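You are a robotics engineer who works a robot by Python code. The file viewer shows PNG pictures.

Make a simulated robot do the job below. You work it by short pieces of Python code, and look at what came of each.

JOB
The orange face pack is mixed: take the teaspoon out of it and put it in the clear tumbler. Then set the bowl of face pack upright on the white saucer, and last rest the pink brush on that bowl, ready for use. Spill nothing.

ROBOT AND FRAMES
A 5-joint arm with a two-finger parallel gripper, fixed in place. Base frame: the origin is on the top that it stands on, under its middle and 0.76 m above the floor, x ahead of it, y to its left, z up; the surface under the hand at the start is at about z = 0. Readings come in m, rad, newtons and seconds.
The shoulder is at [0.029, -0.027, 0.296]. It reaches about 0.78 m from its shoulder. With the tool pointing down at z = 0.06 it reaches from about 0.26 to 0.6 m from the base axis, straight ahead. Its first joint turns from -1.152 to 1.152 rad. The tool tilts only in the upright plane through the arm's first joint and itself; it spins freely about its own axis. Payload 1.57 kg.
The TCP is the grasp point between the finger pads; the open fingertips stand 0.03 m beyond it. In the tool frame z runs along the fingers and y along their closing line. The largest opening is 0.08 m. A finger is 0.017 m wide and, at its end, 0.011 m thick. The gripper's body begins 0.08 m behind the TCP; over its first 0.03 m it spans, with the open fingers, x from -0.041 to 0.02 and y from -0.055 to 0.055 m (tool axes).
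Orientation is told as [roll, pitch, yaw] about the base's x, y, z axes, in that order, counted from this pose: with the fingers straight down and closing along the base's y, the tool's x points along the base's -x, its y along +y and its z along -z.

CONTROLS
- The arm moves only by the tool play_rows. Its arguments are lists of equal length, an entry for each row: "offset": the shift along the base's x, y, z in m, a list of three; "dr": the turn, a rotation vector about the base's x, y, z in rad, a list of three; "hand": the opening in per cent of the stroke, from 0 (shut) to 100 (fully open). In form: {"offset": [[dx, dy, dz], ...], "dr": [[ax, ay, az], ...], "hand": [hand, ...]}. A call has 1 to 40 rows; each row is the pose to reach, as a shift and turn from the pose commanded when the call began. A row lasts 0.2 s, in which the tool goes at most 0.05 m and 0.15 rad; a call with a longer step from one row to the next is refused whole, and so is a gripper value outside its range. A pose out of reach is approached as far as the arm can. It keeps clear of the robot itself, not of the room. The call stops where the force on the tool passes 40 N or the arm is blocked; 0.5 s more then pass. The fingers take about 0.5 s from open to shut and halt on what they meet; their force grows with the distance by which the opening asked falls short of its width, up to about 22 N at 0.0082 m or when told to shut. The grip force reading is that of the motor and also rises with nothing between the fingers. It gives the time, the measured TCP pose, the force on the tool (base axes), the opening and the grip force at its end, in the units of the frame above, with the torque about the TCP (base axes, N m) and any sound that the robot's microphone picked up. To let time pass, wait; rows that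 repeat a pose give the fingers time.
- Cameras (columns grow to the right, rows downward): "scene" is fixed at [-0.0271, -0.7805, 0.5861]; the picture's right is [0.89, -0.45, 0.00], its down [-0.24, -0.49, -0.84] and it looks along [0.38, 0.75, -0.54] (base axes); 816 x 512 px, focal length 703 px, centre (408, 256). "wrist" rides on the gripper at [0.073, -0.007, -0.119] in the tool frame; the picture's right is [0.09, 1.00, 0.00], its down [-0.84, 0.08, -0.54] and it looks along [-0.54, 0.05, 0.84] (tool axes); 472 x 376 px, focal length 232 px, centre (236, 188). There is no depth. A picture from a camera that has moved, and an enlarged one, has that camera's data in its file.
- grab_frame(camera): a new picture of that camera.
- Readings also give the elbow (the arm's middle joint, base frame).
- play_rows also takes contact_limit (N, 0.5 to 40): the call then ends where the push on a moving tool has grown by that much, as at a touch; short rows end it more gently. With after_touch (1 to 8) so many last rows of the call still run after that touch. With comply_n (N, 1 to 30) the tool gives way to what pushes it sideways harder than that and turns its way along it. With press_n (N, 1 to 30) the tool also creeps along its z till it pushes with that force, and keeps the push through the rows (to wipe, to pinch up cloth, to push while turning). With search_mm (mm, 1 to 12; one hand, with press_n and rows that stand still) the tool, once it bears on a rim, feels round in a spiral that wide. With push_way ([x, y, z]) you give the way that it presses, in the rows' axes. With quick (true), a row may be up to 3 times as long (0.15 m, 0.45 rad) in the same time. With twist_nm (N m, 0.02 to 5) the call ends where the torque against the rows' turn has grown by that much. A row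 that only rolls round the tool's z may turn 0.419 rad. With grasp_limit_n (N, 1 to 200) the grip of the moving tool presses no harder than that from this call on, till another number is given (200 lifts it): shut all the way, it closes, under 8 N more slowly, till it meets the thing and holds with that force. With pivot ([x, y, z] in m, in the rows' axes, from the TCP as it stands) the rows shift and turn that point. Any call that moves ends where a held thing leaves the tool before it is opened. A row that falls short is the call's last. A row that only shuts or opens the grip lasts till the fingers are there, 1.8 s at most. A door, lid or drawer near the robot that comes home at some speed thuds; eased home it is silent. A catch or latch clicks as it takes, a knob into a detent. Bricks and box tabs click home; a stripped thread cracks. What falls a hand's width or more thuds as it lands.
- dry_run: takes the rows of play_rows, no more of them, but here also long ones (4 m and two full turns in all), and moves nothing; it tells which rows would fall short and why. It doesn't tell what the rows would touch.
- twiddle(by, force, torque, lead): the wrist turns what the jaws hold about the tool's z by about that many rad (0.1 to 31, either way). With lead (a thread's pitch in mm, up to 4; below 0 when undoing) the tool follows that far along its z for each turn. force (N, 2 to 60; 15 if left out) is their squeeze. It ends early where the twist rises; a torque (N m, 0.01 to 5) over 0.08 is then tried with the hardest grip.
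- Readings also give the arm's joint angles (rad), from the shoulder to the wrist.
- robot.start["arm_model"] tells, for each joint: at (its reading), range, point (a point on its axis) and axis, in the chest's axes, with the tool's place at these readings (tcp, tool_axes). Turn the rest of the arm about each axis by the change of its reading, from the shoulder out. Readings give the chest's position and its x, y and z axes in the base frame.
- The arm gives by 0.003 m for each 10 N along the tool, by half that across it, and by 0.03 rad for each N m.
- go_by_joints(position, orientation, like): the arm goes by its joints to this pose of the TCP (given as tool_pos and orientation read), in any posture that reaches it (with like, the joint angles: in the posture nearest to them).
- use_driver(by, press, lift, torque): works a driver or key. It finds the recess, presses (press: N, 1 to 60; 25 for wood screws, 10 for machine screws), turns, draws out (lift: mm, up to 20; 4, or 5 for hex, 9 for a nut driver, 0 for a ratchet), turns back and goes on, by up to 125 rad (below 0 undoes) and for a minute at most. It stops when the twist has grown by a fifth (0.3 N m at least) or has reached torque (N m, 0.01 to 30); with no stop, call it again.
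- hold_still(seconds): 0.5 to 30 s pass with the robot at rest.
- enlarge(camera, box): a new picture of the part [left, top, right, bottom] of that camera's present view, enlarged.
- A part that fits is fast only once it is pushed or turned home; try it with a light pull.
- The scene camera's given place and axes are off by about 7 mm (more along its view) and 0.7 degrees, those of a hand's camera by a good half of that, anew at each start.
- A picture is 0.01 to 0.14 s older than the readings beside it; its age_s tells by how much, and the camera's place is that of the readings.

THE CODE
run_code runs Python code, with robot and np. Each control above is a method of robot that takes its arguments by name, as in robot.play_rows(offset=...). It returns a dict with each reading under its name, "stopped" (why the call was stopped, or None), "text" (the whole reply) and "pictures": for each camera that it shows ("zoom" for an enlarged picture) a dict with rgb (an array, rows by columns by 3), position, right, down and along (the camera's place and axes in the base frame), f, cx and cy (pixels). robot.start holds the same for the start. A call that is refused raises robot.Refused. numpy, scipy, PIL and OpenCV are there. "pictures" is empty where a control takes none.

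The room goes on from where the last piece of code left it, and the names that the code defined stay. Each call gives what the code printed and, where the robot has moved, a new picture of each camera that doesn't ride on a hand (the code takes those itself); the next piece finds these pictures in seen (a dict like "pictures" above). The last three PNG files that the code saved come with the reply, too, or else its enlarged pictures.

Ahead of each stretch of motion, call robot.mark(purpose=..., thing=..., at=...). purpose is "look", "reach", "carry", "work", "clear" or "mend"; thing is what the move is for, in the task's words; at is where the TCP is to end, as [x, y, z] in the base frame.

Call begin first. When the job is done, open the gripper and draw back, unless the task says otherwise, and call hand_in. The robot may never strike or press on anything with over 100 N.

Request:
begin()

```text
The code runs in /workdir/runs/start0.
time_s: 0.0
tool_pos: [0.3272, -0.3074, 0.3129]
orientation: [0.002, 0.0, 0.0]
force: [-0.5, 0.1, 0.6]
moment: [0.02, 0.0, 0.0]
opening: 0.0799
grip_force: 0.0
joint angles: [0.754, 0.33, 0.0, 1.333, 0.0, 1.478, -0.754]
elbow: [0.1031, -0.1008, 0.5346]
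chest position: [0.0003, 0.0004, 0.2949]
chest axes: [[1.0, 0.0, 0.0], [0.0, 1.0, 0.0], [0.0, 0.0, 1.0]]
at 0 s; pictures: scene
```

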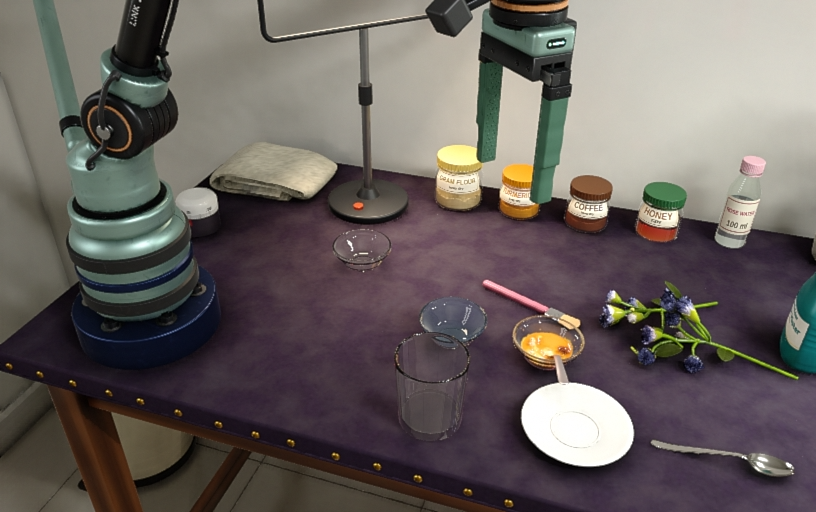

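```python
from PIL import Image
print(robot.start.keys())
print(robot.start['arm_model'])
w=robot.grab_frame(camera='wrist')
print(w['text'])
pw=w['pictures']['wrist']
print({k:v for k,v in pw.items() if k!='rgb'})
Image.fromarray(pw['rgb']).resize((944,752),Image.LANCZOS).save('w0.png')
z=robot.enlarge(camera='scene',box=[470,260,660,400])
pz=z['pictures']['zoom']
print({k:v for k,v in pz.items() if k!='rgb'}, pz['rgb'].shape)
Image.fromarray(pz['rgb']).save('z0.png')
z1=robot.enlarge(camera='scene',box=[370,280,660,480])
Image.fromarray(z1['pictures']['zoom']['rgb']).save('z1.png')
print(z1['text'])
```

```text
dict_keys(['stopped', 'text', 'time_s', 'tool_pos', 'orientation', 'force', 'moment', 'opening', 'grip_force', 'joint angles', 'elbow', 'chest position', 'chest axes', 'pictures', 'arm_model'])
{'at': [0.75346, 0.32917, 0.0, 1.3343, 0.0, 1.47812, -0.75328], 'range': [[-1.11701, 1.11701], [-1.46608, 2.05949], [0.0, 0.0], [0.03491, 2.56563], [0.0, 0.0], [-1.8675, 2.16421], [-3.00197, 3.00197]], 'point': [[0.0, 0.0, -0.106], [0.0292, -0.0274, 0.0], [0.0474, -0.0445, 0.0731], [0.1064, -0.0998, 0.2361], [0.1783, -0.1672, 0.2509], [0.3276, -0.3073, 0.2319], [0.3276, -0.3073, 0.1719]], 'axis': [[0.0, 0.0, -1.0], [0.6841, 0.7294, 0.0], [0.0, 0.0, 0.0], [0.6841, 0.7294, 0.0], [0.0, 0.0, 0.0], [0.6841, 0.7294, 0.0], [0.0001, -0.0001, -1.0]], 'slides': [False, False, False, False, False, False, False], 'tcp': [0.3276, -0.3073, 0.0169], 'tool_axes': [[-1.0, 0.0001, -0.0001], [0.0001, 1.0, -0.0001], [0.0001, -0.0001, -1.0]]}
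taken
{'position': array([ 0.2545, -0.3128,  0.4326]), 'right': array([-9.070e-02,  9.959e-01, -6.000e-04]), 'down': array([0.8363, 0.0764, 0.5431]), 'along': array([ 0.5409,  0.0488, -0.8397]), 'f': 232.3, 'cx': 236.0, 'cy': 188.0, 'age_s': 0.032}
{'position': array([-0.0271, -0.7805,  0.5861]), 'right': array([ 0.8939, -0.4484,  0.    ]), 'down': array([-0.2441, -0.4866, -0.8388]), 'along': array([ 0.3761,  0.7498, -0.5444]), 'f': 2572.3, 'cx': -166.2, 'cy': -14.6, 'age_s': 0.086} (512, 816, 3)
2.56 times; it has an f, cx and cy of its own
at 0 s; pictures: w0.png, z0.png, z1.png
```

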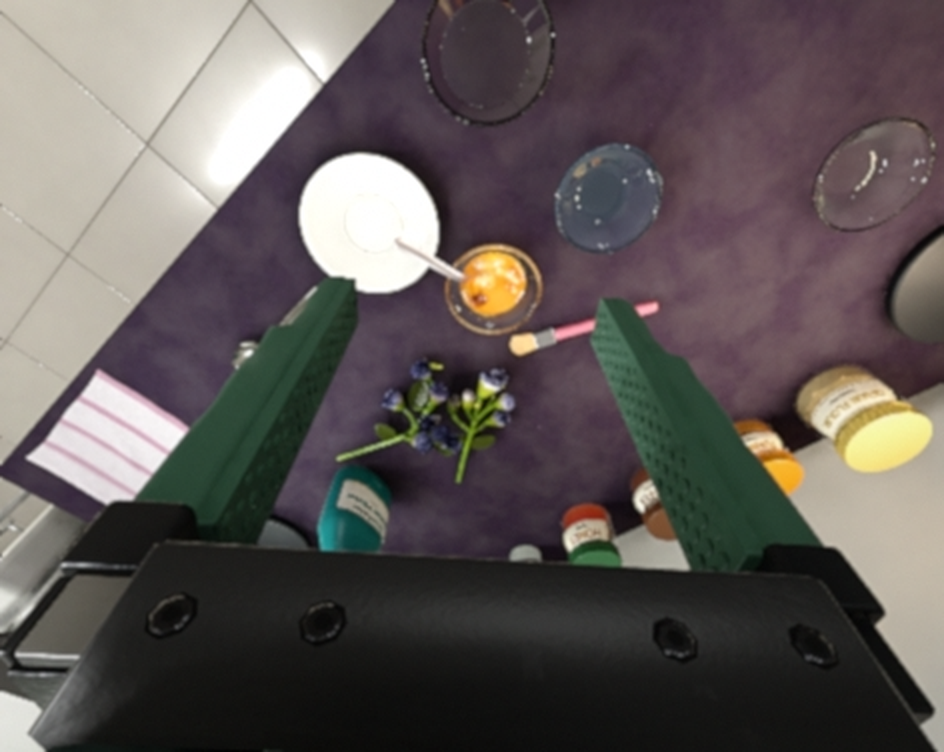

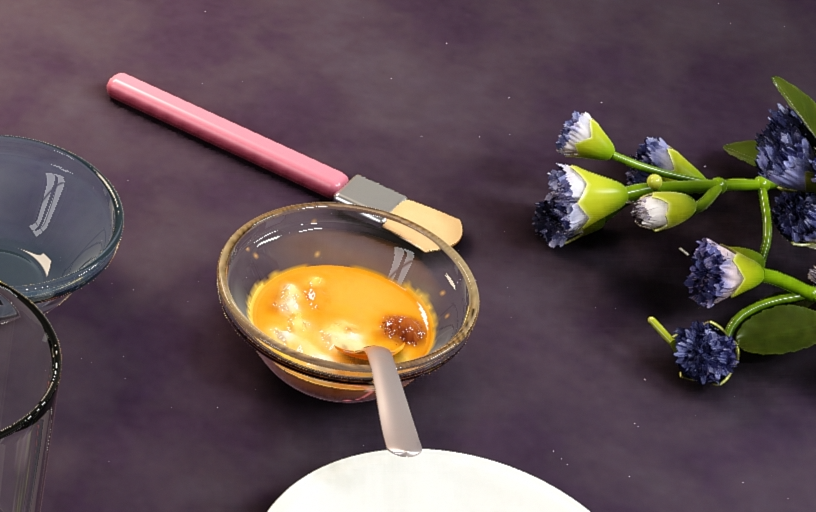

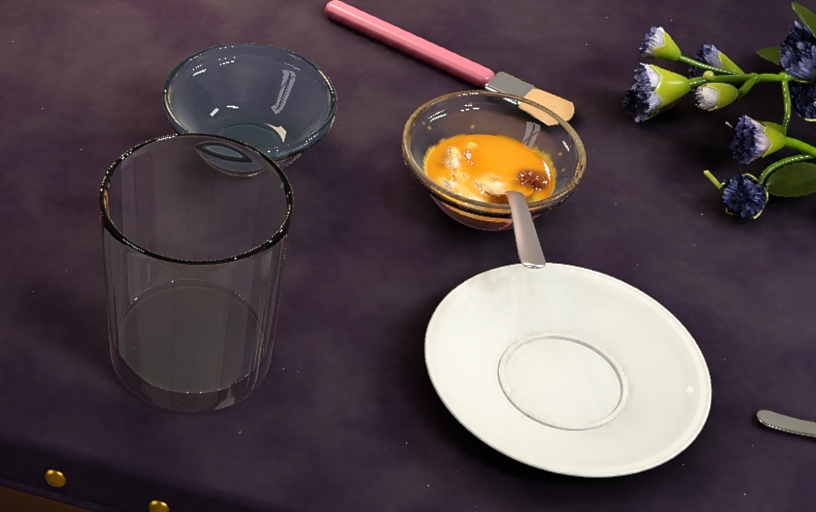

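```python
import cv2, pickle
def zoom(cam,box,name=None):
    p=robot.enlarge(camera=cam,box=box)['pictures']['zoom']
    if name: Image.fromarray(p['rgb']).save(name)
    return p
def ray(p,u,v):
    d=np.array(p['along'])+np.array(p['right'])*(u-p['cx'])/p['f']+np.array(p['down'])*(v-p['cy'])/p['f']
    return np.array(p['position']),d/np.linalg.norm(d)
def onz(p,u,v,z):
    o,d=ray(p,u,v); return o+d*(z-o[2])/d[2]
def proj(p,X):
    X=np.asarray(X)-np.array(p['position'])
    zc=X@np.array(p['along'])
    return np.stack([p['cx']+p['f']*(X@np.array(p['right']))/zc,p['cy']+p['f']*(X@np.array(p['down']))/zc],-1)
def tri(*obs):
    A=np.zeros((3,3));b=np.zeros(3);R=[]
    for p,u,v in obs:
        o,d=ray(p,u,v);M=np.eye(3)-np.outer(d,d);A+=M;b+=M@o;R.append((o,M))
    X=np.linalg.solve(A,b)
    return X,[float(np.linalg.norm(M@(X-o))) for o,M in R]
np.set_printoptions(precision=4,suppress=True)
S0=robot.start['pictures']['scene']; W0=pw; Z0=pz; Z1=z1['pictures']['zoom']
Wa=zoom('wrist',[185,100,295,188],'wa.png')
Wb=zoom('wrist',[140,0,340,160],'wb.png')
Sa=zoom('scene',[490,305,626,390],'sa.png')
print(Wa['rgb'].shape,Wa['f'],Sa['f'])
```

```text
(376, 472, 3) 992.8 4220.1
at 0 s; pictures: wa.png, wb.png, sa.png
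```

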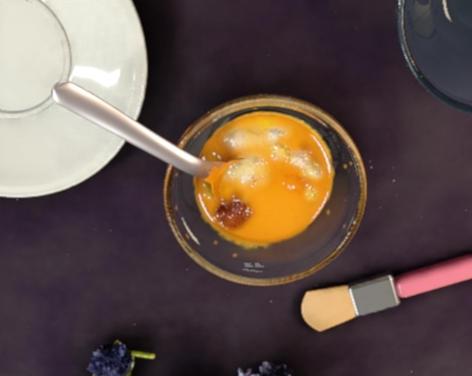

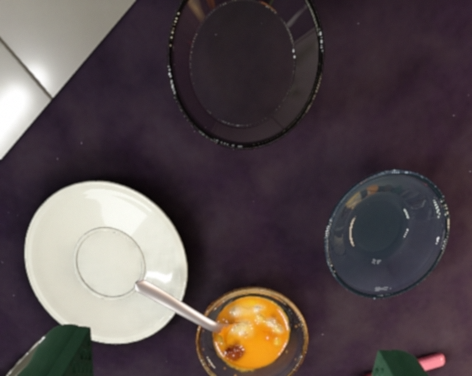

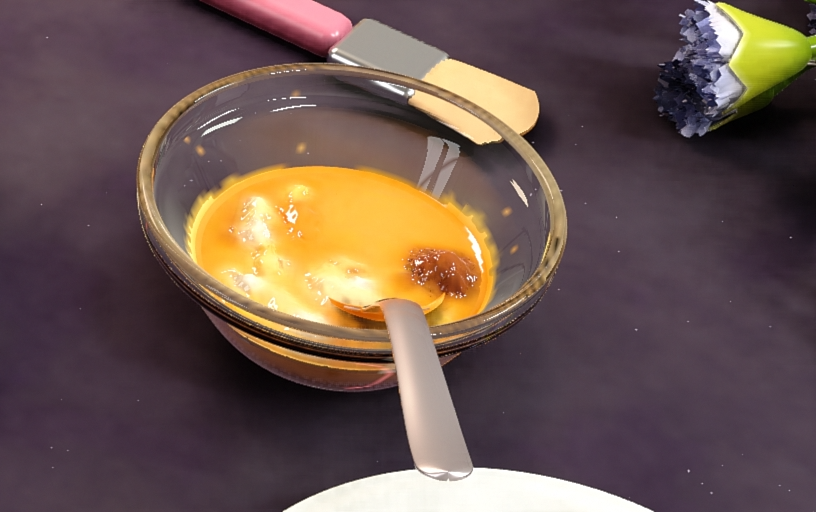

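```python
for n,o in dict(tip=[(Sa,445,476),(Wa,54,90)],neck=[(Sa,400,301),(Wa,208,170)],btip=[(Z0,456,240),(Wa,302,312)],bj=[(Z0,343,186),(Wa,396,287)],bend=[(Z0,110,84),(W0,329,153.5)],cof=[(Sa,442,270),(Wa,233,212)],stem=[(Z0,651,319),(Wa,154,356)]).items():
    print(n,*tri(*o))
Sb=zoom('scene',[505,372,655,472],'sb.png')
Sc=zoom('scene',[345,320,535,445],'sc.png')
Wc=zoom('wrist',[195,0,295,80],'wc.png')
```

```text
tip [ 0.3687 -0.363   0.0675] [0.0013605296028441523, 0.0013605296028440638]
neck [ 0.4036 -0.304   0.048 ] [0.00033386889760486047, 0.0003338688976048184]
btip [ 0.476  -0.2544  0.0296] [0.0006538538123888105, 0.0006538538123886939]
bj [ 0.458  -0.2138  0.0315] [0.0004723119258579523, 0.00047231192585797]
bend [ 0.4203 -0.1216  0.0297] [0.0007918714418621732, 0.0007918714418620697]
cof [ 0.425  -0.2914  0.038 ] [2.5817789898023526e-05, 2.5817789898117943e-05]
stem [ 0.5027 -0.3213  0.0349] [0.00038173494755636193, 0.0003817349475564512]
at 0 s; pictures: sb.png, sc.png, wc.png
```

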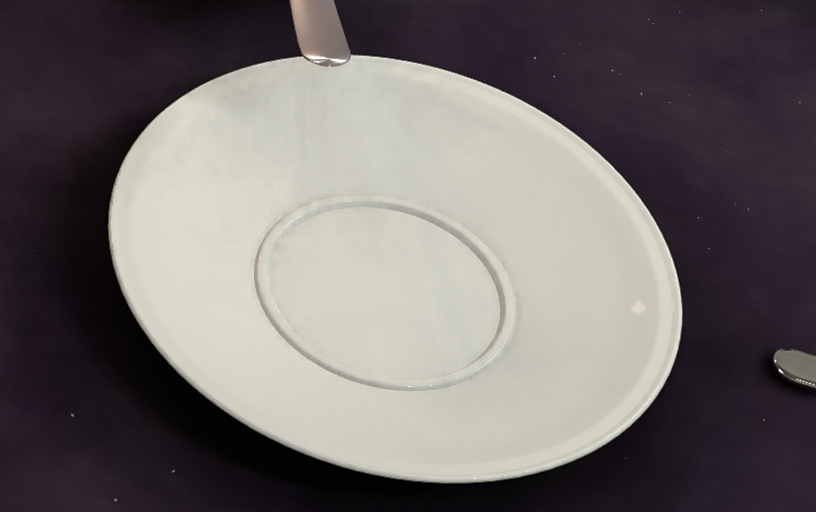

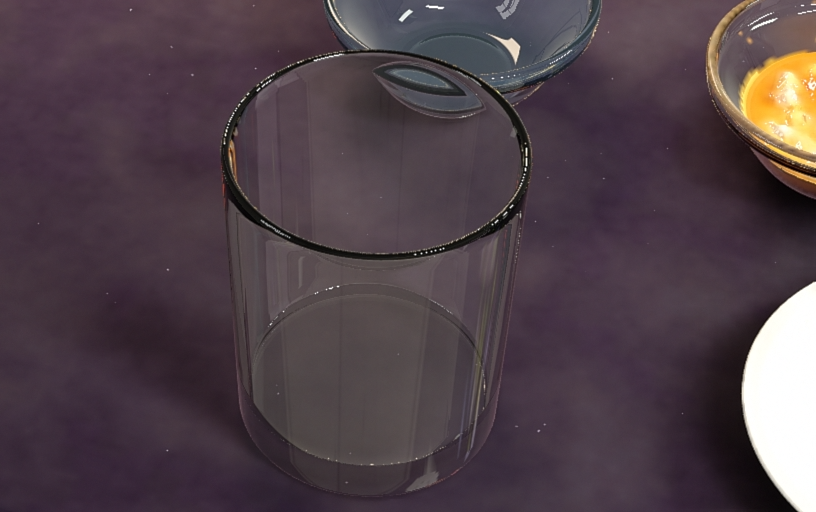

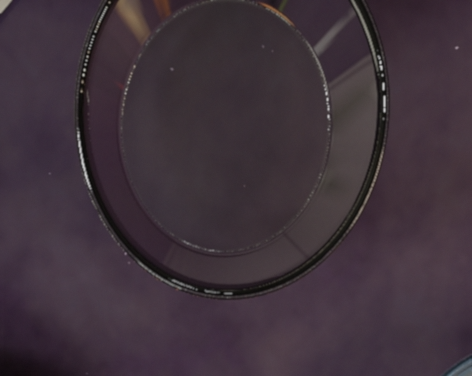

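```python
Sf=zoom('scene',[440,115,600,215],'sf.png')
Sbase=zoom('scene',[40,230,264,370],'sbase.png')
Wf=zoom('wrist',[140,100,340,260]); Image.fromarray(Wf['rgb']).resize((1416,1128),Image.BICUBIC).save('wf.png')
print(robot.start['tool_pos'],robot.start['orientation'])
```

```text
[0.3272, -0.3074, 0.3129] [0.002, 0.0, 0.0]
at 0 s; pictures: sf.png, sbase.png, wf.png
```

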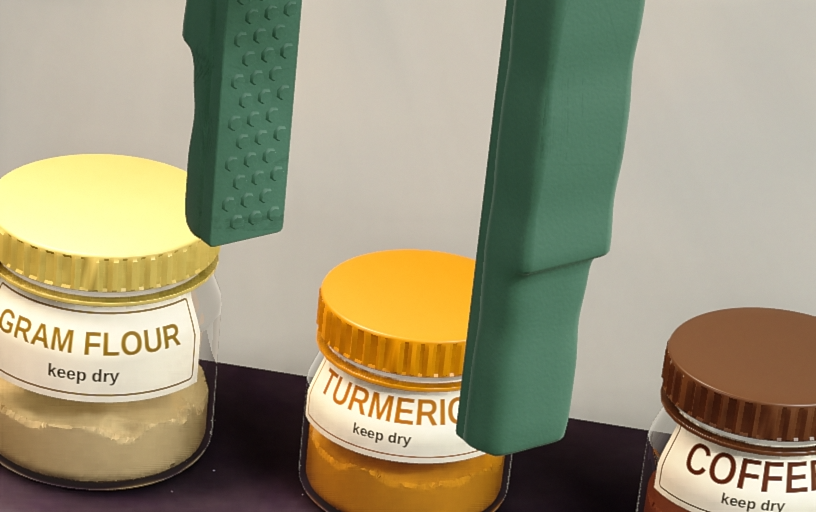

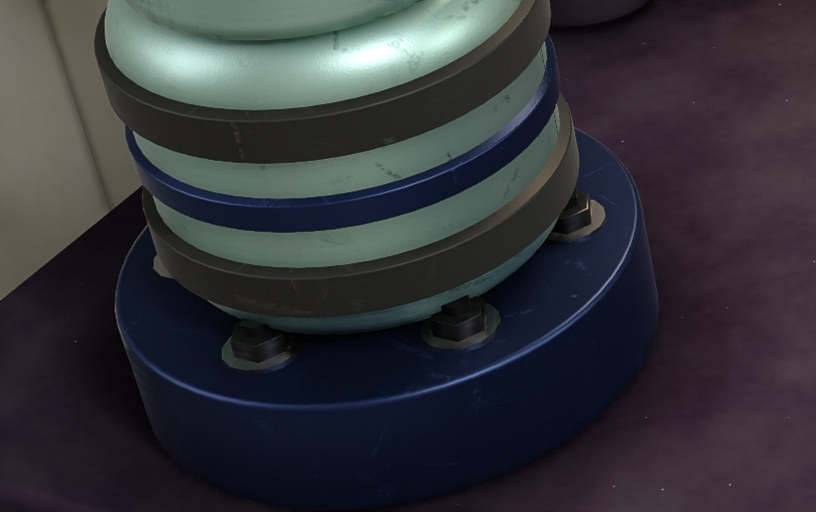

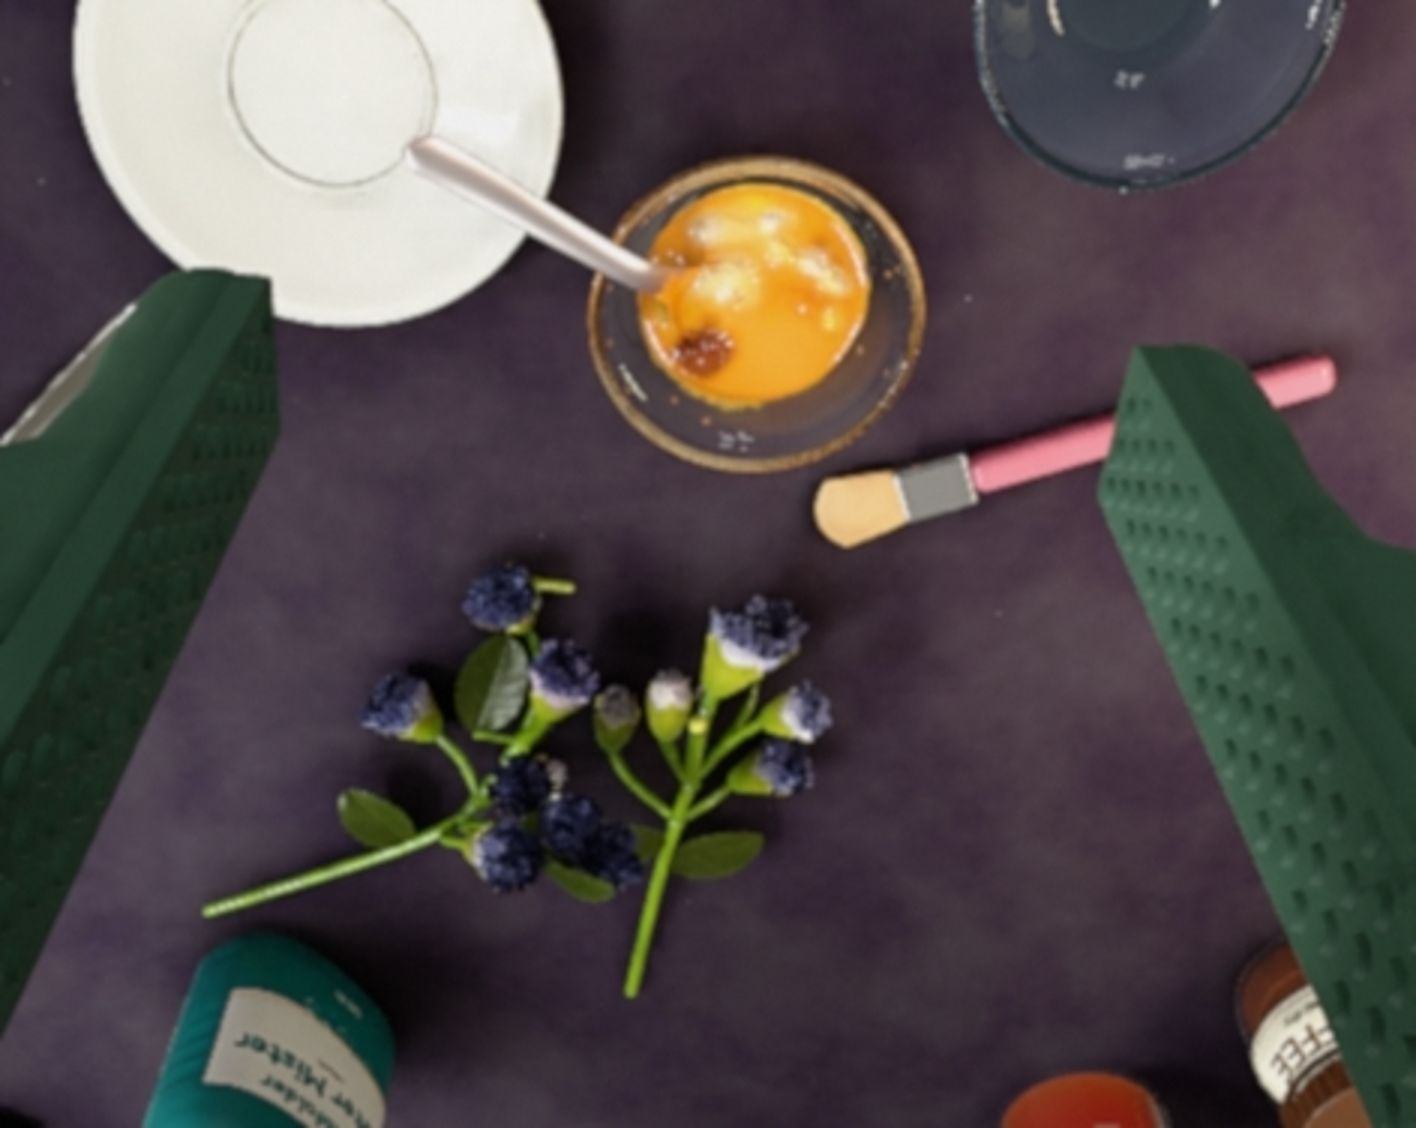

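```python
from scipy.spatial.transform import Rotation as Rot
from scipy.optimize import least_squares
R0=np.diag([-1.,1,-1])
def Rtool(ori): return Rot.from_euler('xyz',ori).as_matrix()@R0
T0=np.array(robot.start['tool_pos']);RT0=Rtool(robot.start['orientation'])
for sy in (1,-1):
  for sx in (1,-1):
    for th in (0,0.011):
      X=T0+RT0@np.array([sx*0.0085,sy*(0.04+th),0.03])
      print(sy,sx,th,X,proj(Sf,X),proj(Wf,X)*3+1)
def fitcirc(obs,x0,fixz=None):
    def res(x):
        z=x[2] if fixz is None else fixz
        r=[]
        for p,pts in obs:
            for u,v in pts:
                X=onz(p,u,v,z); r.append(np.hypot(*(X[:2]-x[:2]))-x[3])
        return np.array(r)
    s=least_squares(res,x0)
    if fixz is not None: s.x[2]=fixz
    return s.x,np.sqrt(np.mean(s.fun**2))
base_bot=[(160,447),(200,482),(250,501),(450,490),(550,443),(620,385),(650,345),(659,310)]
print(fitcirc([(Sbase,base_bot)],[0,0,0,0.09],0))
base_top=[(117,300),(125,335),(150,365),(200,391),(250,404),(300,407),(400,396),(470,377),(550,336),(600,290),(630,245),(638,205),(625,168),(600,142),(130,250)]
for z in (0.03,0.04,0.05,0.06): print(fitcirc([(Sbase,base_top)],[0,0,0,0.09],z))
```

```text
1 1 0 [ 0.3187 -0.2673  0.283 ] [253.6852 298.7474] [1079.1706  378.6421]
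1 1 0.011 [ 0.3187 -0.2563  0.283 ] [222.9817 275.7902] [1187.9244  387.9737]
1 -1 0 [ 0.3357 -0.2673  0.283 ] [329.2355 280.9818] [1043.1423  527.2073]
1 -1 0.011 [ 0.3357 -0.2563  0.283 ] [297.9187 258.4467] [1146.2004  535.594 ]
-1 1 0 [ 0.3187 -0.3473  0.2828] [501.524  484.0577] [266.8776 308.9434]
-1 1 0.011 [ 0.3187 -0.3583  0.2828] [539.3975 512.3759] [152.1618 299.1003]
-1 -1 0 [ 0.3357 -0.3473  0.2828] [581.7692 462.7015] [274.4994 464.6568]
-1 -1 0.011 [ 0.3357 -0.3583  0.2828] [620.3201 490.4422] [166.1052 455.8359]
(array([-0.0024,  0.0337,  0.    ,  0.0902]), np.float64(0.000852179718668131))
(array([-0.0008,  0.0524,  0.03  ,  0.0911]), np.float64(0.0007468190243403855))
(array([-0.0013,  0.0375,  0.04  ,  0.0895]), np.float64(0.0007333894427434556))
(array([-0.0018,  0.0225,  0.05  ,  0.0878]), np.float64(0.000719959861931536))
(array([-0.0022,  0.0075,  0.06  ,  0.0862]), np.float64(0.0007065302798523421))
at 0 s; pictures: none, as the robot has not moved
```

```python
def camR(p):
    M=np.stack([p['right'],p['down'],p['along']],1); u,_,vt=np.linalg.svd(M); return u@vt
def iswrist(p): return np.linalg.norm(np.array(p['position'])-np.array(S0['position']))>0.01
def corr(p,c=None):
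    c=CAL if c is None else c
    k=c[6:12] if iswrist(p) else c[:6]
    R=camR(p);R2=R@Rot.from_rotvec(k[3:]).as_matrix()
    q=dict(p);q['position']=np.array(p['position'])+R@k[:3];q['right'],q['down'],q['along']=R2.T
    return q
def f3(u,v): return ((u-1)/3,(v-1)/3)
known=[]  # (pic, X, (u,v), sigma px)
def fc(T,R,sx,sy,op=0.08): return T+R@np.array([sx*0.0085,sy*op/2,0.03])
known+=[(Sf,fc(T0,RT0,1,1),(211,248),3),(Sf,fc(T0,RT0,-1,1),(285,231),3),(Sf,fc(T0,RT0,1,-1),(457,434),3)]
known+=[(Wf,fc(T0,RT0,1,1),f3(1135,347),1.5),(Wf,fc(T0,RT0,-1,1),f3(1097,499),1.5),(Wf,fc(T0,RT0,1,-1),f3(270,279),1.5),(Wf,fc(T0,RT0,-1,-1),f3(280,437),1.5)]
pts=dict(tip=[(Sa,445,476),(Wa,54,90)],btip=[(Z0,456,240),(Wa,302,312)],bj=[(Z0,343,186),(Wa,396,287)],bend=[(Z0,110,84),(Wf,)+f3(1335,371)],cof=[(Sa,442,270),(Wa,233,212)],stem=[(Z0,651,319),(Wa,154,356)],
 st2=[(S0,797,377),(Wf,)+f3(205,912)],st3=[(S0,717,303),(Wf,)+f3(631,995)])
circ=dict(
 bowl=[(Sa,[(137,190),(146,143),(178,105),(230,76),(310,63),(400,73),(470,101),(525,145),(558,190),(567,228)]),
       (Wa,[(163,195),(176,145),(210,111),(265,94),(320,108),(355,145),(368,188),(355,232),(320,268),(262,286),(210,272),(175,236)])],
 saucer=[(Sb,[(108,222),(120,165),(165,108),(230,72),(290,58),(380,57),(470,78),(560,121),(630,183),(670,250),(682,312),(665,385),(610,443),(540,474),(460,483),(370,473),(280,442),(190,384),(130,305)]),
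       (Wb,[(24,256),(34,214),(60,189),(95,180),(135,189),(168,216),(185,252),(187,283),(155,334),(112,344),(45,313),(29,285)])],
 tumb=[(Sc,[(221,160),(232,115),(270,77),(320,55),(370,49),(430,55),(485,81),(520,117),(533,160),(522,203),(480,238),(430,256),(380,260),(320,251),(265,226),(232,195)]),
       (Wc,[(98,10),(82,60),(75,120),(84,190),(110,248),(160,287),(225,301),(290,284),(345,235),(378,170),(390,100),(387,45),(378,5)])],
)
def solve(verbose=True):
    global CAL,P,C
    pn=list(pts);cn=list(circ)
    x0=[np.zeros(12)]
    for n in pn: x0.append(tri(*pts[n])[0])
    for n in cn:
        p,pp=circ[n][0]; X=np.mean([onz(p,u,v,0.04) for u,v in pp],0); x0.append(np.r_[X,0.04])
    x0.append([0.088,0.088,0.045]);x0=np.concatenate(x0)
    def res(x):
        c=x[:12];r=[c/np.array([.005,.005,.012,.008,.008,.008,.003,.003,.007,.005,.005,.005])]
        cache={}
        def cc(p):
            if id(p) not in cache: cache[id(p)]=corr(p,c)
            return cache[id(p)]
        for p,X,uv,s in known: r.append((proj(cc(p),X)-uv)/s)
        i=12
        for n in pn:
            X=x[i:i+3];i+=3
            for p,u,v in pts[n]:
                q=cc(p);r.append((proj(q,X)-(u,v))/q['f']*np.linalg.norm(X-q['position'])/0.0008)
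        def cr(p,pp,cx,s):
            q=cc(p); return np.array([np.hypot(*(onz(q,u,v,cx[2])[:2]-cx[:2]))-cx[3] for u,v in pp])/s
        for n in cn:
            cx=x[i:i+4];i+=4
            for p,pp in circ[n]: r.append(cr(p,pp,cx,0.001))
        r.append(cr(Sbase,base_bot,np.array([0,0,0,x[i]]),0.0015))
        r.append(cr(Sbase,base_top,np.array([0,0,x[i+2],x[i+1]]),0.0012))
        r.append([(x[i]-x[i+1]-0.001)/0.001])
        return np.concatenate(r)
    s=least_squares(res,x0,x_scale=0.01,loss='soft_l1');x=s.x
    CAL=x[:12];i=12;P={};C={}
    for n in pn:P[n]=x[i:i+3];i+=3
    for n in cn:C[n]=x[i:i+4];i+=4
    if verbose:
        print('cal',CAL,'rms',np.sqrt(np.mean(s.fun**2)),'base',x[i:])
        for n in P:print(n,P[n])
        for n in C:print(n,C[n])
        print('known res',s.fun[12:12+2*len(known)])
solve()
```

```text
cal [ 0.0063 -0.0011 -0.0052 -0.0176  0.0029 -0.0084 -0.0026  0.0004  0.0094
 -0.0073 -0.0025  0.0033] rms 0.5792171571503136 base [0.0877 0.0867 0.0431]
tip [ 0.3814 -0.3674  0.0489]
btip [ 0.4946 -0.2545  0.0056]
bj [ 0.4769 -0.2116  0.0056]
bend [ 0.4378 -0.1148  0.0005]
cof [ 0.4408 -0.2933  0.0158]
stem [ 0.5207 -0.3245  0.0139]
st2 [ 0.6707 -0.4457  0.0049]
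st3 [ 0.7009 -0.2951  0.0014]
bowl [ 0.4245 -0.2815  0.0323  0.0429]
saucer [ 0.3829 -0.3943  0.0155  0.06  ]
tumb [ 0.25   -0.3064  0.091   0.0399]
known res [ 0.2472 -0.2884  0.7848 -0.3319 -1.5767  0.1467 -0.0049 -0.4132 -0.6501
  1.0917  0.3274 -1.1993  0.0638  0.7083]
at 0 s; pictures: none, as the robot has not moved
```

```python
pts['neck']=[(Sa,400,301),(Wa,205,169)]
circ['blue']=[(Z1,[(163,92),(172,69),(200,50),(245,42),(290,50),(322,72),(338,103),(330,132),(305,153),(170,120)]),
              (Wb,[(324,243),(335,208),(360,182),(397,169),(430,180),(448,208),(449,235),(435,268),(408,290),(378,298),(348,290),(330,269)])]
solve()
cWa=corr(Wa);cSa=corr(Sa)
for u,v in [(54,90),(100,112),(140,136),(172,155)]:
    print([onz(cWa,u,v,z) for z in (0.035,0.042,0.049)])
d=P['tip']-P['neck'];print(d,np.degrees(np.arctan2(d[1],d[0])),np.degrees(np.arctan2(d[2],np.hypot(*d[:2]))))
def Rpose(p,tilt,spin):
    az=np.arctan2(p[1],p[0])
    return Rot.from_euler('ZYZ',[az,-tilt,spin]).as_matrix()@R0
LAST=robot.start
def cur():
    p=np.array(LAST['tool_pos']);R=Rtool(LAST['orientation'])
    az=np.arctan2(p[1],p[0]);M=Rot.from_euler('z',-az).as_matrix()@R@R0.T
    tilt=-np.arctan2(M[0,2],M[2,2]);M2=Rot.from_euler('y',tilt).as_matrix()@M
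    spin=np.arctan2(M2[1,0],M2[0,0])
    return np.r_[p,tilt,spin]
HAND=100.
from scipy.interpolate import PchipInterpolator, CubicSpline
def plan(wps,v=0.03,w=0.11,nmin=3,n=None):
    # wps: [x,y,z,tilt,spin,hand]; smooth path with eased ends
    Q=np.array([np.r_[cur(),HAND]]+[np.array(q,float) for q in wps])
    seg=[]
    for a,b in zip(Q[:-1],Q[1:]):
        ang=Rot.from_matrix(Rpose(b[:3],b[3],b[4])@Rpose(a[:3],a[3],a[4]).T).magnitude()
        seg.append(max(np.linalg.norm(b[:3]-a[:3])/v,ang/w,0.3))
    s=np.r_[0,np.cumsum(seg)];f=PchipInterpolator(s,Q)
    if n is None: n=max(nmin,int(np.ceil(s[-1]))+3)
    k=np.arange(n)+0.5;vel=np.minimum(1,np.minimum(k,n-k)/3.0);t=np.cumsum(vel)/vel.sum()*s[-1]
    return Q[0],f(np.minimum(t,s[-1]))
def rows(q0,Qs):
    Ra=Rpose(q0[:3],q0[3],q0[4])
    return dict(offset=[[float(a) for a in q[:3]-q0[:3]] for q in Qs],dr=[[float(a) for a in Rot.from_matrix(Rpose(q[:3],q[3],q[4])@Ra.T).as_rotvec()] for q in Qs],hand=[float(np.clip(q[5],0,100)) for q in Qs])
def go(wps,v=0.03,w=0.11,nmin=3,n=None,**kw):
    global LAST,HAND
    q0,Qs=plan(wps,v,w,nmin,n)
    r=robot.play_rows(**rows(q0,Qs),**kw);LAST=r;HAND=float(Qs[-1][5])
    print(r['text']);print('cur',cur())
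    return r
def dry(wps):
    q0=np.r_[cur(),HAND]
    print(robot.dry_run(**rows(q0,np.array(wps,float)))['text'])
print(cur())
dry([[0.39,-0.352,0.13,0,1.8,45],[0.39,-0.352,0.066,0,1.8,45],[0.39,-0.352,0.2,0,1.8,45],[0.25,-0.306,0.23,0.85,2.95,0],[0.25,-0.306,0.12,0.85,2.95,0]])
dry([[0.25,-0.306,0.23,-0.8,0,0],[0.25,-0.306,0.12,-0.8,0,0]])
dry([[0.385,-0.255,0.1,0.5,1.57,0],[0.385,-0.255,0.045,0.5,1.57,0],[0.465,-0.182,0.032,0,0.75,0],[0.383,-0.394,0.12,0,0.75,0]])
```

```text
cal [ 0.0057 -0.0026 -0.0051 -0.0196  0.0036 -0.0079 -0.0027  0.0005  0.0094
 -0.0073 -0.0019  0.0041] rms 0.6996893284893372 base [0.0878 0.0867 0.0429]
tip [ 0.3815 -0.3673  0.0483]
btip [ 0.4954 -0.2541  0.0043]
bj [ 0.4777 -0.211   0.0041]
bend [ 0.4388 -0.1135 -0.0016]
cof [ 0.4412 -0.2931  0.0148]
stem [ 0.5213 -0.3244  0.0129]
st2 [ 0.6715 -0.4459  0.0038]
st3 [ 0.7021 -0.2949  0.    ]
neck [ 0.4176 -0.3075  0.0273]
bowl [ 0.4249 -0.2812  0.0312  0.043 ]
saucer [ 0.3831 -0.3942  0.0148  0.0601]
tumb [ 0.25   -0.3062  0.0906  0.0399]
blue [ 0.3401 -0.1965  0.0307  0.0432]
known res [ 0.4084 -0.3623  0.9383 -0.4408 -1.2982  0.3004  0.015  -0.5515 -0.6162
  0.9577  0.3435 -1.2021  0.0932  0.713 ]
[array([ 0.3864, -0.3694,  0.035 ]), array([ 0.3841, -0.3685,  0.042 ]), array([ 0.3819, -0.3675,  0.049 ])]
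[array([ 0.3937, -0.3511,  0.035 ]), array([ 0.3913, -0.3505,  0.042 ]), array([ 0.3889, -0.3498,  0.049 ])]
[array([ 0.4022, -0.3348,  0.035 ]), array([ 0.3997, -0.3344,  0.042 ]), array([ 0.3971, -0.3341,  0.049 ])]
[array([ 0.4092, -0.3214,  0.035 ]), array([ 0.4065, -0.3212,  0.042 ]), array([ 0.4038, -0.3211,  0.049 ])]
[-0.0361 -0.0599  0.021 ] -121.0778535984017 16.727563224110053
[ 0.3272 -0.3074  0.3129 -0.0014  0.7542]
would fall short: row 4, 5 (row 4: the arm can't take that pose from this posture; short by 0.134 m and 1.222 rad; no clear posture reaches the last pose from here; it does with the tool turned by [0.227, 0.14, 0.035] rad about the base axes)
would fall short: row 1 (row 1: the arm can't take that pose from this posture; short by 0.071 m and 0.785 rad; another posture of the arm reaches the last pose)
would fall short: row 3 (row 3: the arm can't take that pose from this posture; short by 0.073 m and 0.576 rad; another posture of the arm reaches the last pose)
at 0 s; pictures: scene
```

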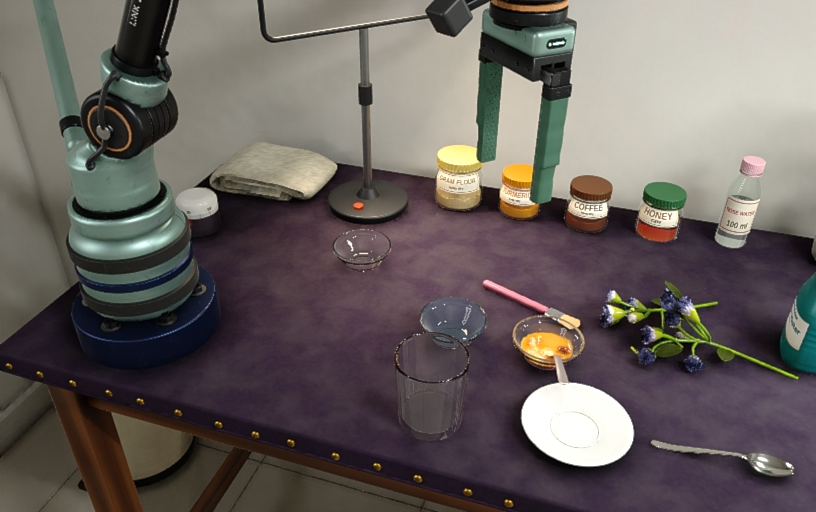

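```python
def dry(wps):
    q0,Qs=plan(wps,n=40)
    print(robot.dry_run(**rows(q0,Qs))['text'])
def pol(r,az,z): return [r*np.cos(az),r*np.sin(az),z]
azT=np.arctan2(C['tumb'][1],C['tumb'][0])
for t in (0.6,0.7,0.8):
    dry([[0.39,-0.352,0.2,0,1.8,45],pol(0.405,azT,0.23)+[t,2.95,0],pol(0.405,azT,0.12)+[t,2.95,0]])
for t in (-0.7,-0.85):
    dry([[0.39,-0.352,0.2,0,1.8,45],pol(0.385,azT,0.23)+[t,0,0],pol(0.385,azT,0.12)+[t,0,0]])
Sp=zoom('scene',[645,410,805,510],'sp.png')
Sbl=zoom('scene',[385,280,521,365],'sbl.png')
Scl=zoom('scene',[295,205,431,290],'scl.png')
```

```text
every row is in reach
every row is in reach
every row is in reach
every row is in reach
every row is in reach
at 0 s; pictures: scene, sp.png, sbl.png, scl.png
```

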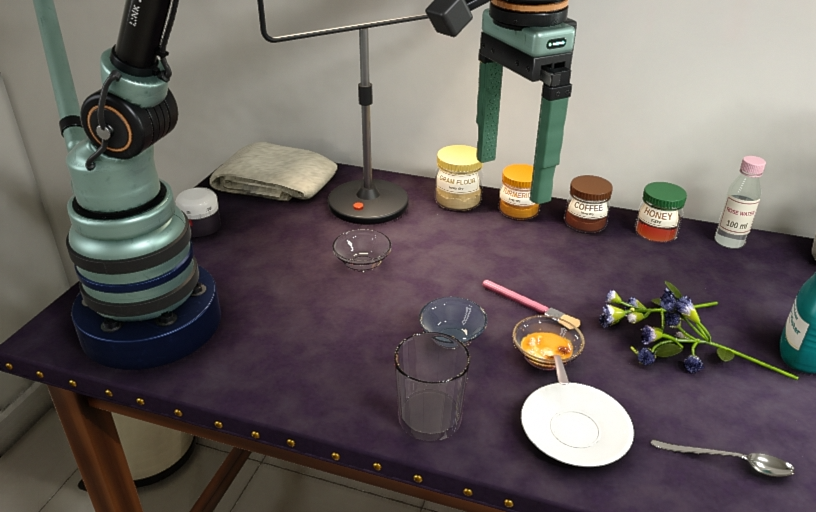

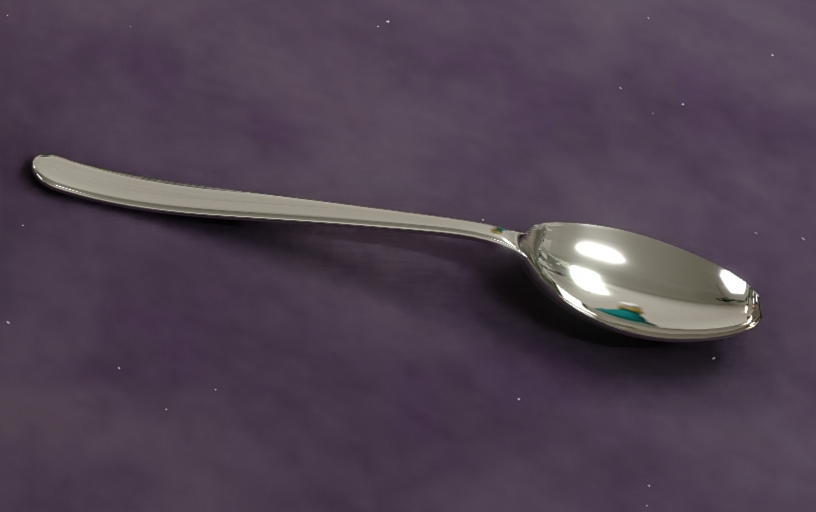

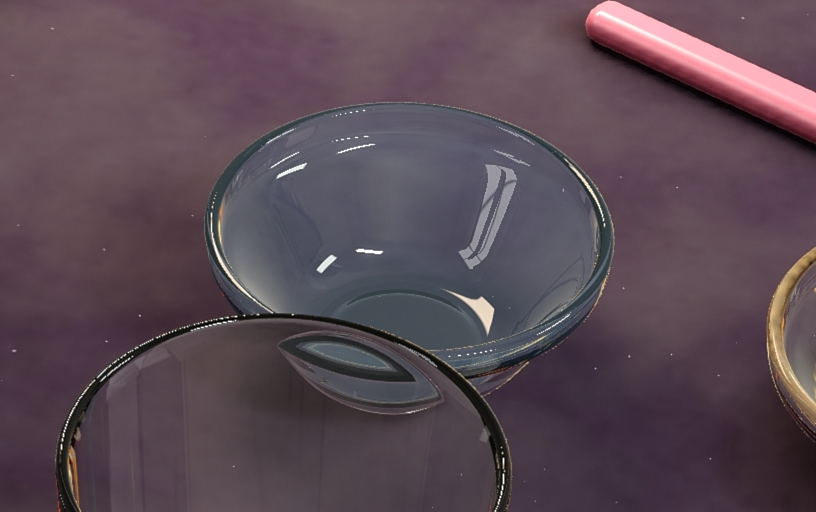

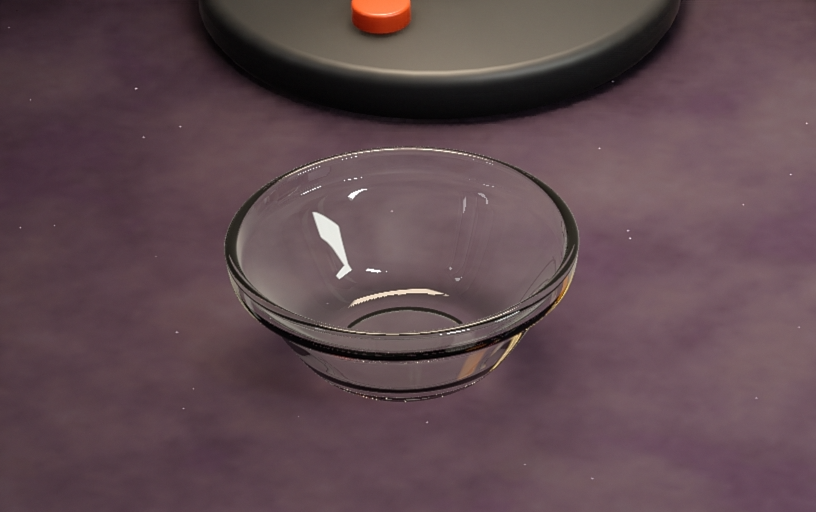

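```python
robot.mark(purpose='reach',thing='teaspoon',at=[0.390,-0.3535,0.067])
r=go([[0.390,-0.3535,0.112,0,1.765,40]])
T1=np.array(r['tool_pos']);RT1=Rtool(r['orientation']);op1=r['opening']
W1=robot.grab_frame(camera='wrist')['pictures']['wrist']
def sv(p,name,k=2): Image.fromarray(p['rgb']).resize((p['rgb'].shape[1]*k,p['rgb'].shape[0]*k),Image.BICUBIC).save(name)
sv(W1,'w1.png')
W1a=zoom('wrist',[140,100,340,260]);sv(W1a,'w1a.png')
S1a=zoom('scene',[480,290,660,402],'s1a.png')
```

```text
time_s: 3.1
tool_pos: [0.3906, -0.3534, 0.111]
orientation: [0.001, 0.001, 1.028]
force: [-0.4, -0.2, -0.2]
moment: [-0.04, 0.05, -0.03]
opening: 0.032
grip_force: 0.1
joint angles: [0.735, 0.848, 0.0, 1.216, 0.0, 1.079, -1.765]
elbow: [0.184, -0.1672, 0.4483]
joints allow a turn about the tool's z of: [4.712, -1.222]
chest position: [0.0003, 0.0004, 0.2949]
chest axes: [[1.0, 0.0, 0.0], [0.0, 1.0, 0.0], [0.0, 0.0, 1.0]]
cur [ 0.3906 -0.3534  0.111  -0.0008  1.7634]
at 3 s; pictures: scene, w1.png, w1a.png, s1a.png
```

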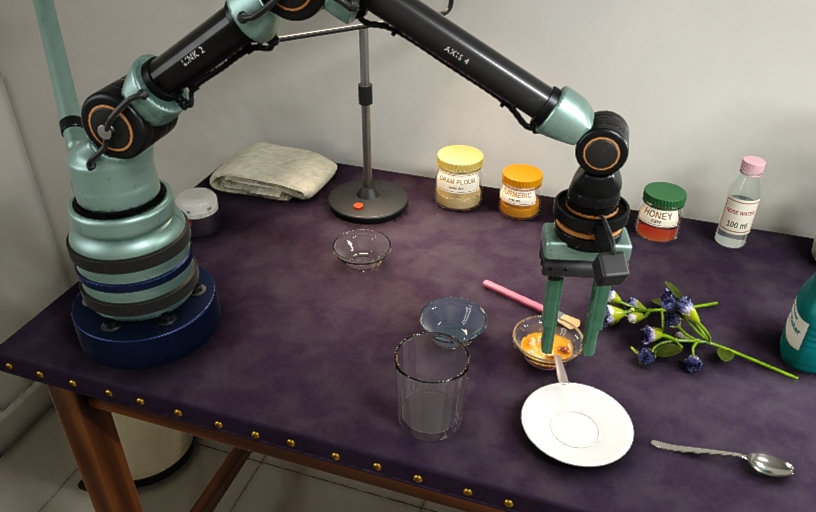

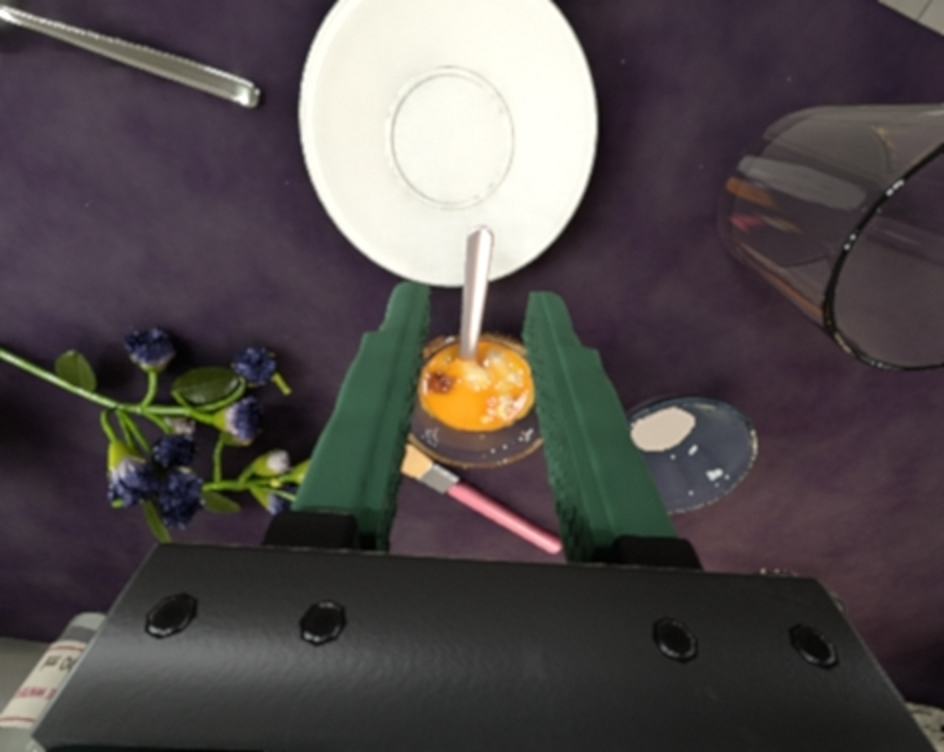

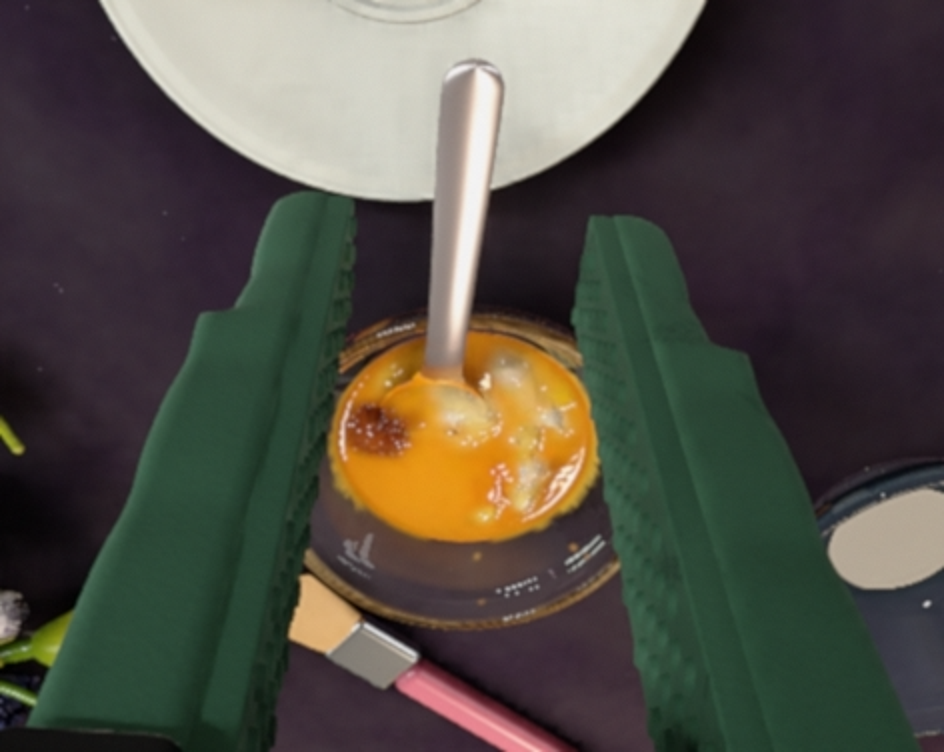

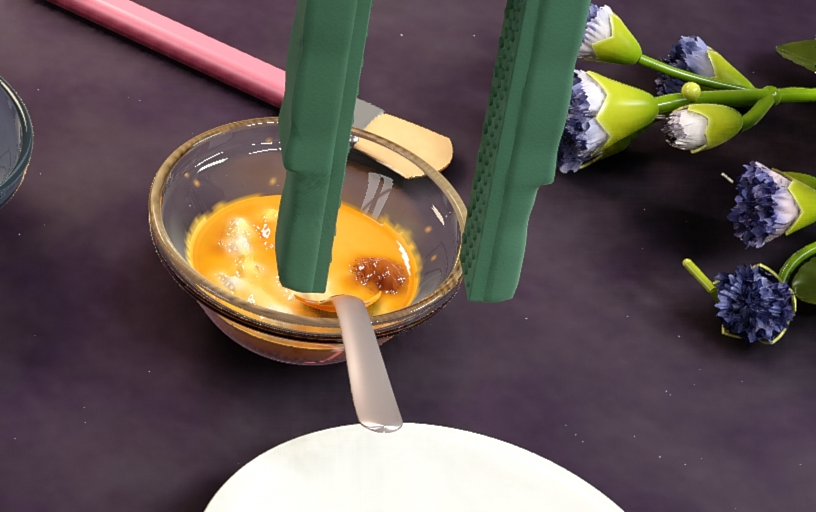

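```python
def h2(u,v): return ((u-.5)/2,(v-.5)/2)
for sy in (1,-1): print(proj(corr(S1a),fc(T1,RT1,1,sy,op1)),proj(corr(W1a),fc(T1,RT1,1,sy,op1))*2)
print(proj(corr(W1a),P['tip'])*2,proj(corr(W1a),P['bj'])*2,proj(corr(W1a),P['stem'])*2)
known+=[(S1a,fc(T1,RT1,1,1,op1),(326,293),2),(S1a,fc(T1,RT1,1,-1,op1),(468,302),2),(W1a,fc(T1,RT1,1,1,op1),h2(589,216),1.5),(W1a,fc(T1,RT1,1,-1,op1),h2(354,197),1.5)]
pts['tip']=[(Sa,446,479),(Wa,54,90),(W1a,)+h2(474,61)]
pts['bj'].append((W1a,)+h2(409,673))
pts['stem'].append((W1a,)+h2(19,451))
pts['cof'].append((W1a,)+h2(377,430))
pts['bend']=[(Z0,112,85),(Wf,)+f3(1333,371),(W1,)+h2(561,549)]
circ['saucer'].append((W1a,[h2(*a) for a in [(101,2),(150,72),(200,124),(270,172),(400,202),(530,177),(600,135),(660,75),(704,3)]]))
circ['saucer'].append((W1,[h2(*a) for a in [(299,120),(310,55),(335,4),(556,4),(585,55),(598,130)]]))
circ['bowl'].append((W1a,[h2(*a) for a in [(345,345),(390,320),(490,312),(540,323),(575,342),(615,577),(560,610),(460,630),(380,612),(320,570)]]))
circ['tumb'].append((W1,[h2(*a) for a in [(940,143),(895,181),(850,232),(828,280),(823,320),(840,351),(880,368),(930,369)]]))
solve()
for u,v in [(472,90),(463,180),(451,315)]:
    print([onz(corr(W1a),*h2(u,v),z) for z in (0.035,0.042,0.049)])
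```

```text
[332.9556 299.7177] [584.9158 230.8522]
[469.8552 307.9651] [354.5367 211.7241]
[475.1905  91.7062] [401.2715 683.7035] [ 15.1896 467.7006]
cal [ 0.0009 -0.0039 -0.0089 -0.0223  0.0098 -0.0054 -0.0006  0.0032  0.0074
  0.0002 -0.0166  0.0106] rms 0.9088190817954782 base [0.0882 0.0869 0.0426]
tip [ 0.3801 -0.3709  0.0482]
btip [ 0.4941 -0.259   0.0055]
bj [ 0.4766 -0.2158  0.0054]
bend [ 0.4367 -0.1209  0.0034]
cof [ 0.4405 -0.2971  0.015 ]
stem [ 0.5193 -0.3295  0.0143]
st2 [ 0.6672 -0.4528  0.0068]
st3 [ 0.698  -0.3027  0.0031]
neck [ 0.4166 -0.311   0.0278]
bowl [ 0.4241 -0.2848  0.0314  0.0432]
saucer [ 0.381  -0.3979  0.0157  0.0601]
tumb [ 0.2495 -0.307   0.0893  0.0402]
blue [ 0.3404 -0.1984  0.0297  0.0434]
known res [ 0.0351 -0.6837  0.3155 -0.8029 -1.4417 -0.2825 -1.0634 -4.3815 -0.9945
 -2.8263  1.7095 -3.143   1.8136 -1.5923  1.8333 -0.537  -1.2573 -1.1741
 -1.8376  1.751   0.664   2.4399]
[array([ 0.384 , -0.3637,  0.035 ]), array([ 0.3831, -0.3655,  0.042 ]), array([ 0.3822, -0.3674,  0.049 ])]
[array([ 0.3926, -0.3497,  0.035 ]), array([ 0.3915, -0.3521,  0.042 ]), array([ 0.3903, -0.3545,  0.049 ])]
[array([ 0.407, -0.326,  0.035]), array([ 0.4053, -0.3293,  0.042 ]), array([ 0.4036, -0.3326,  0.049 ])]
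at 3 s; pictures: none, as the robot has not moved
```

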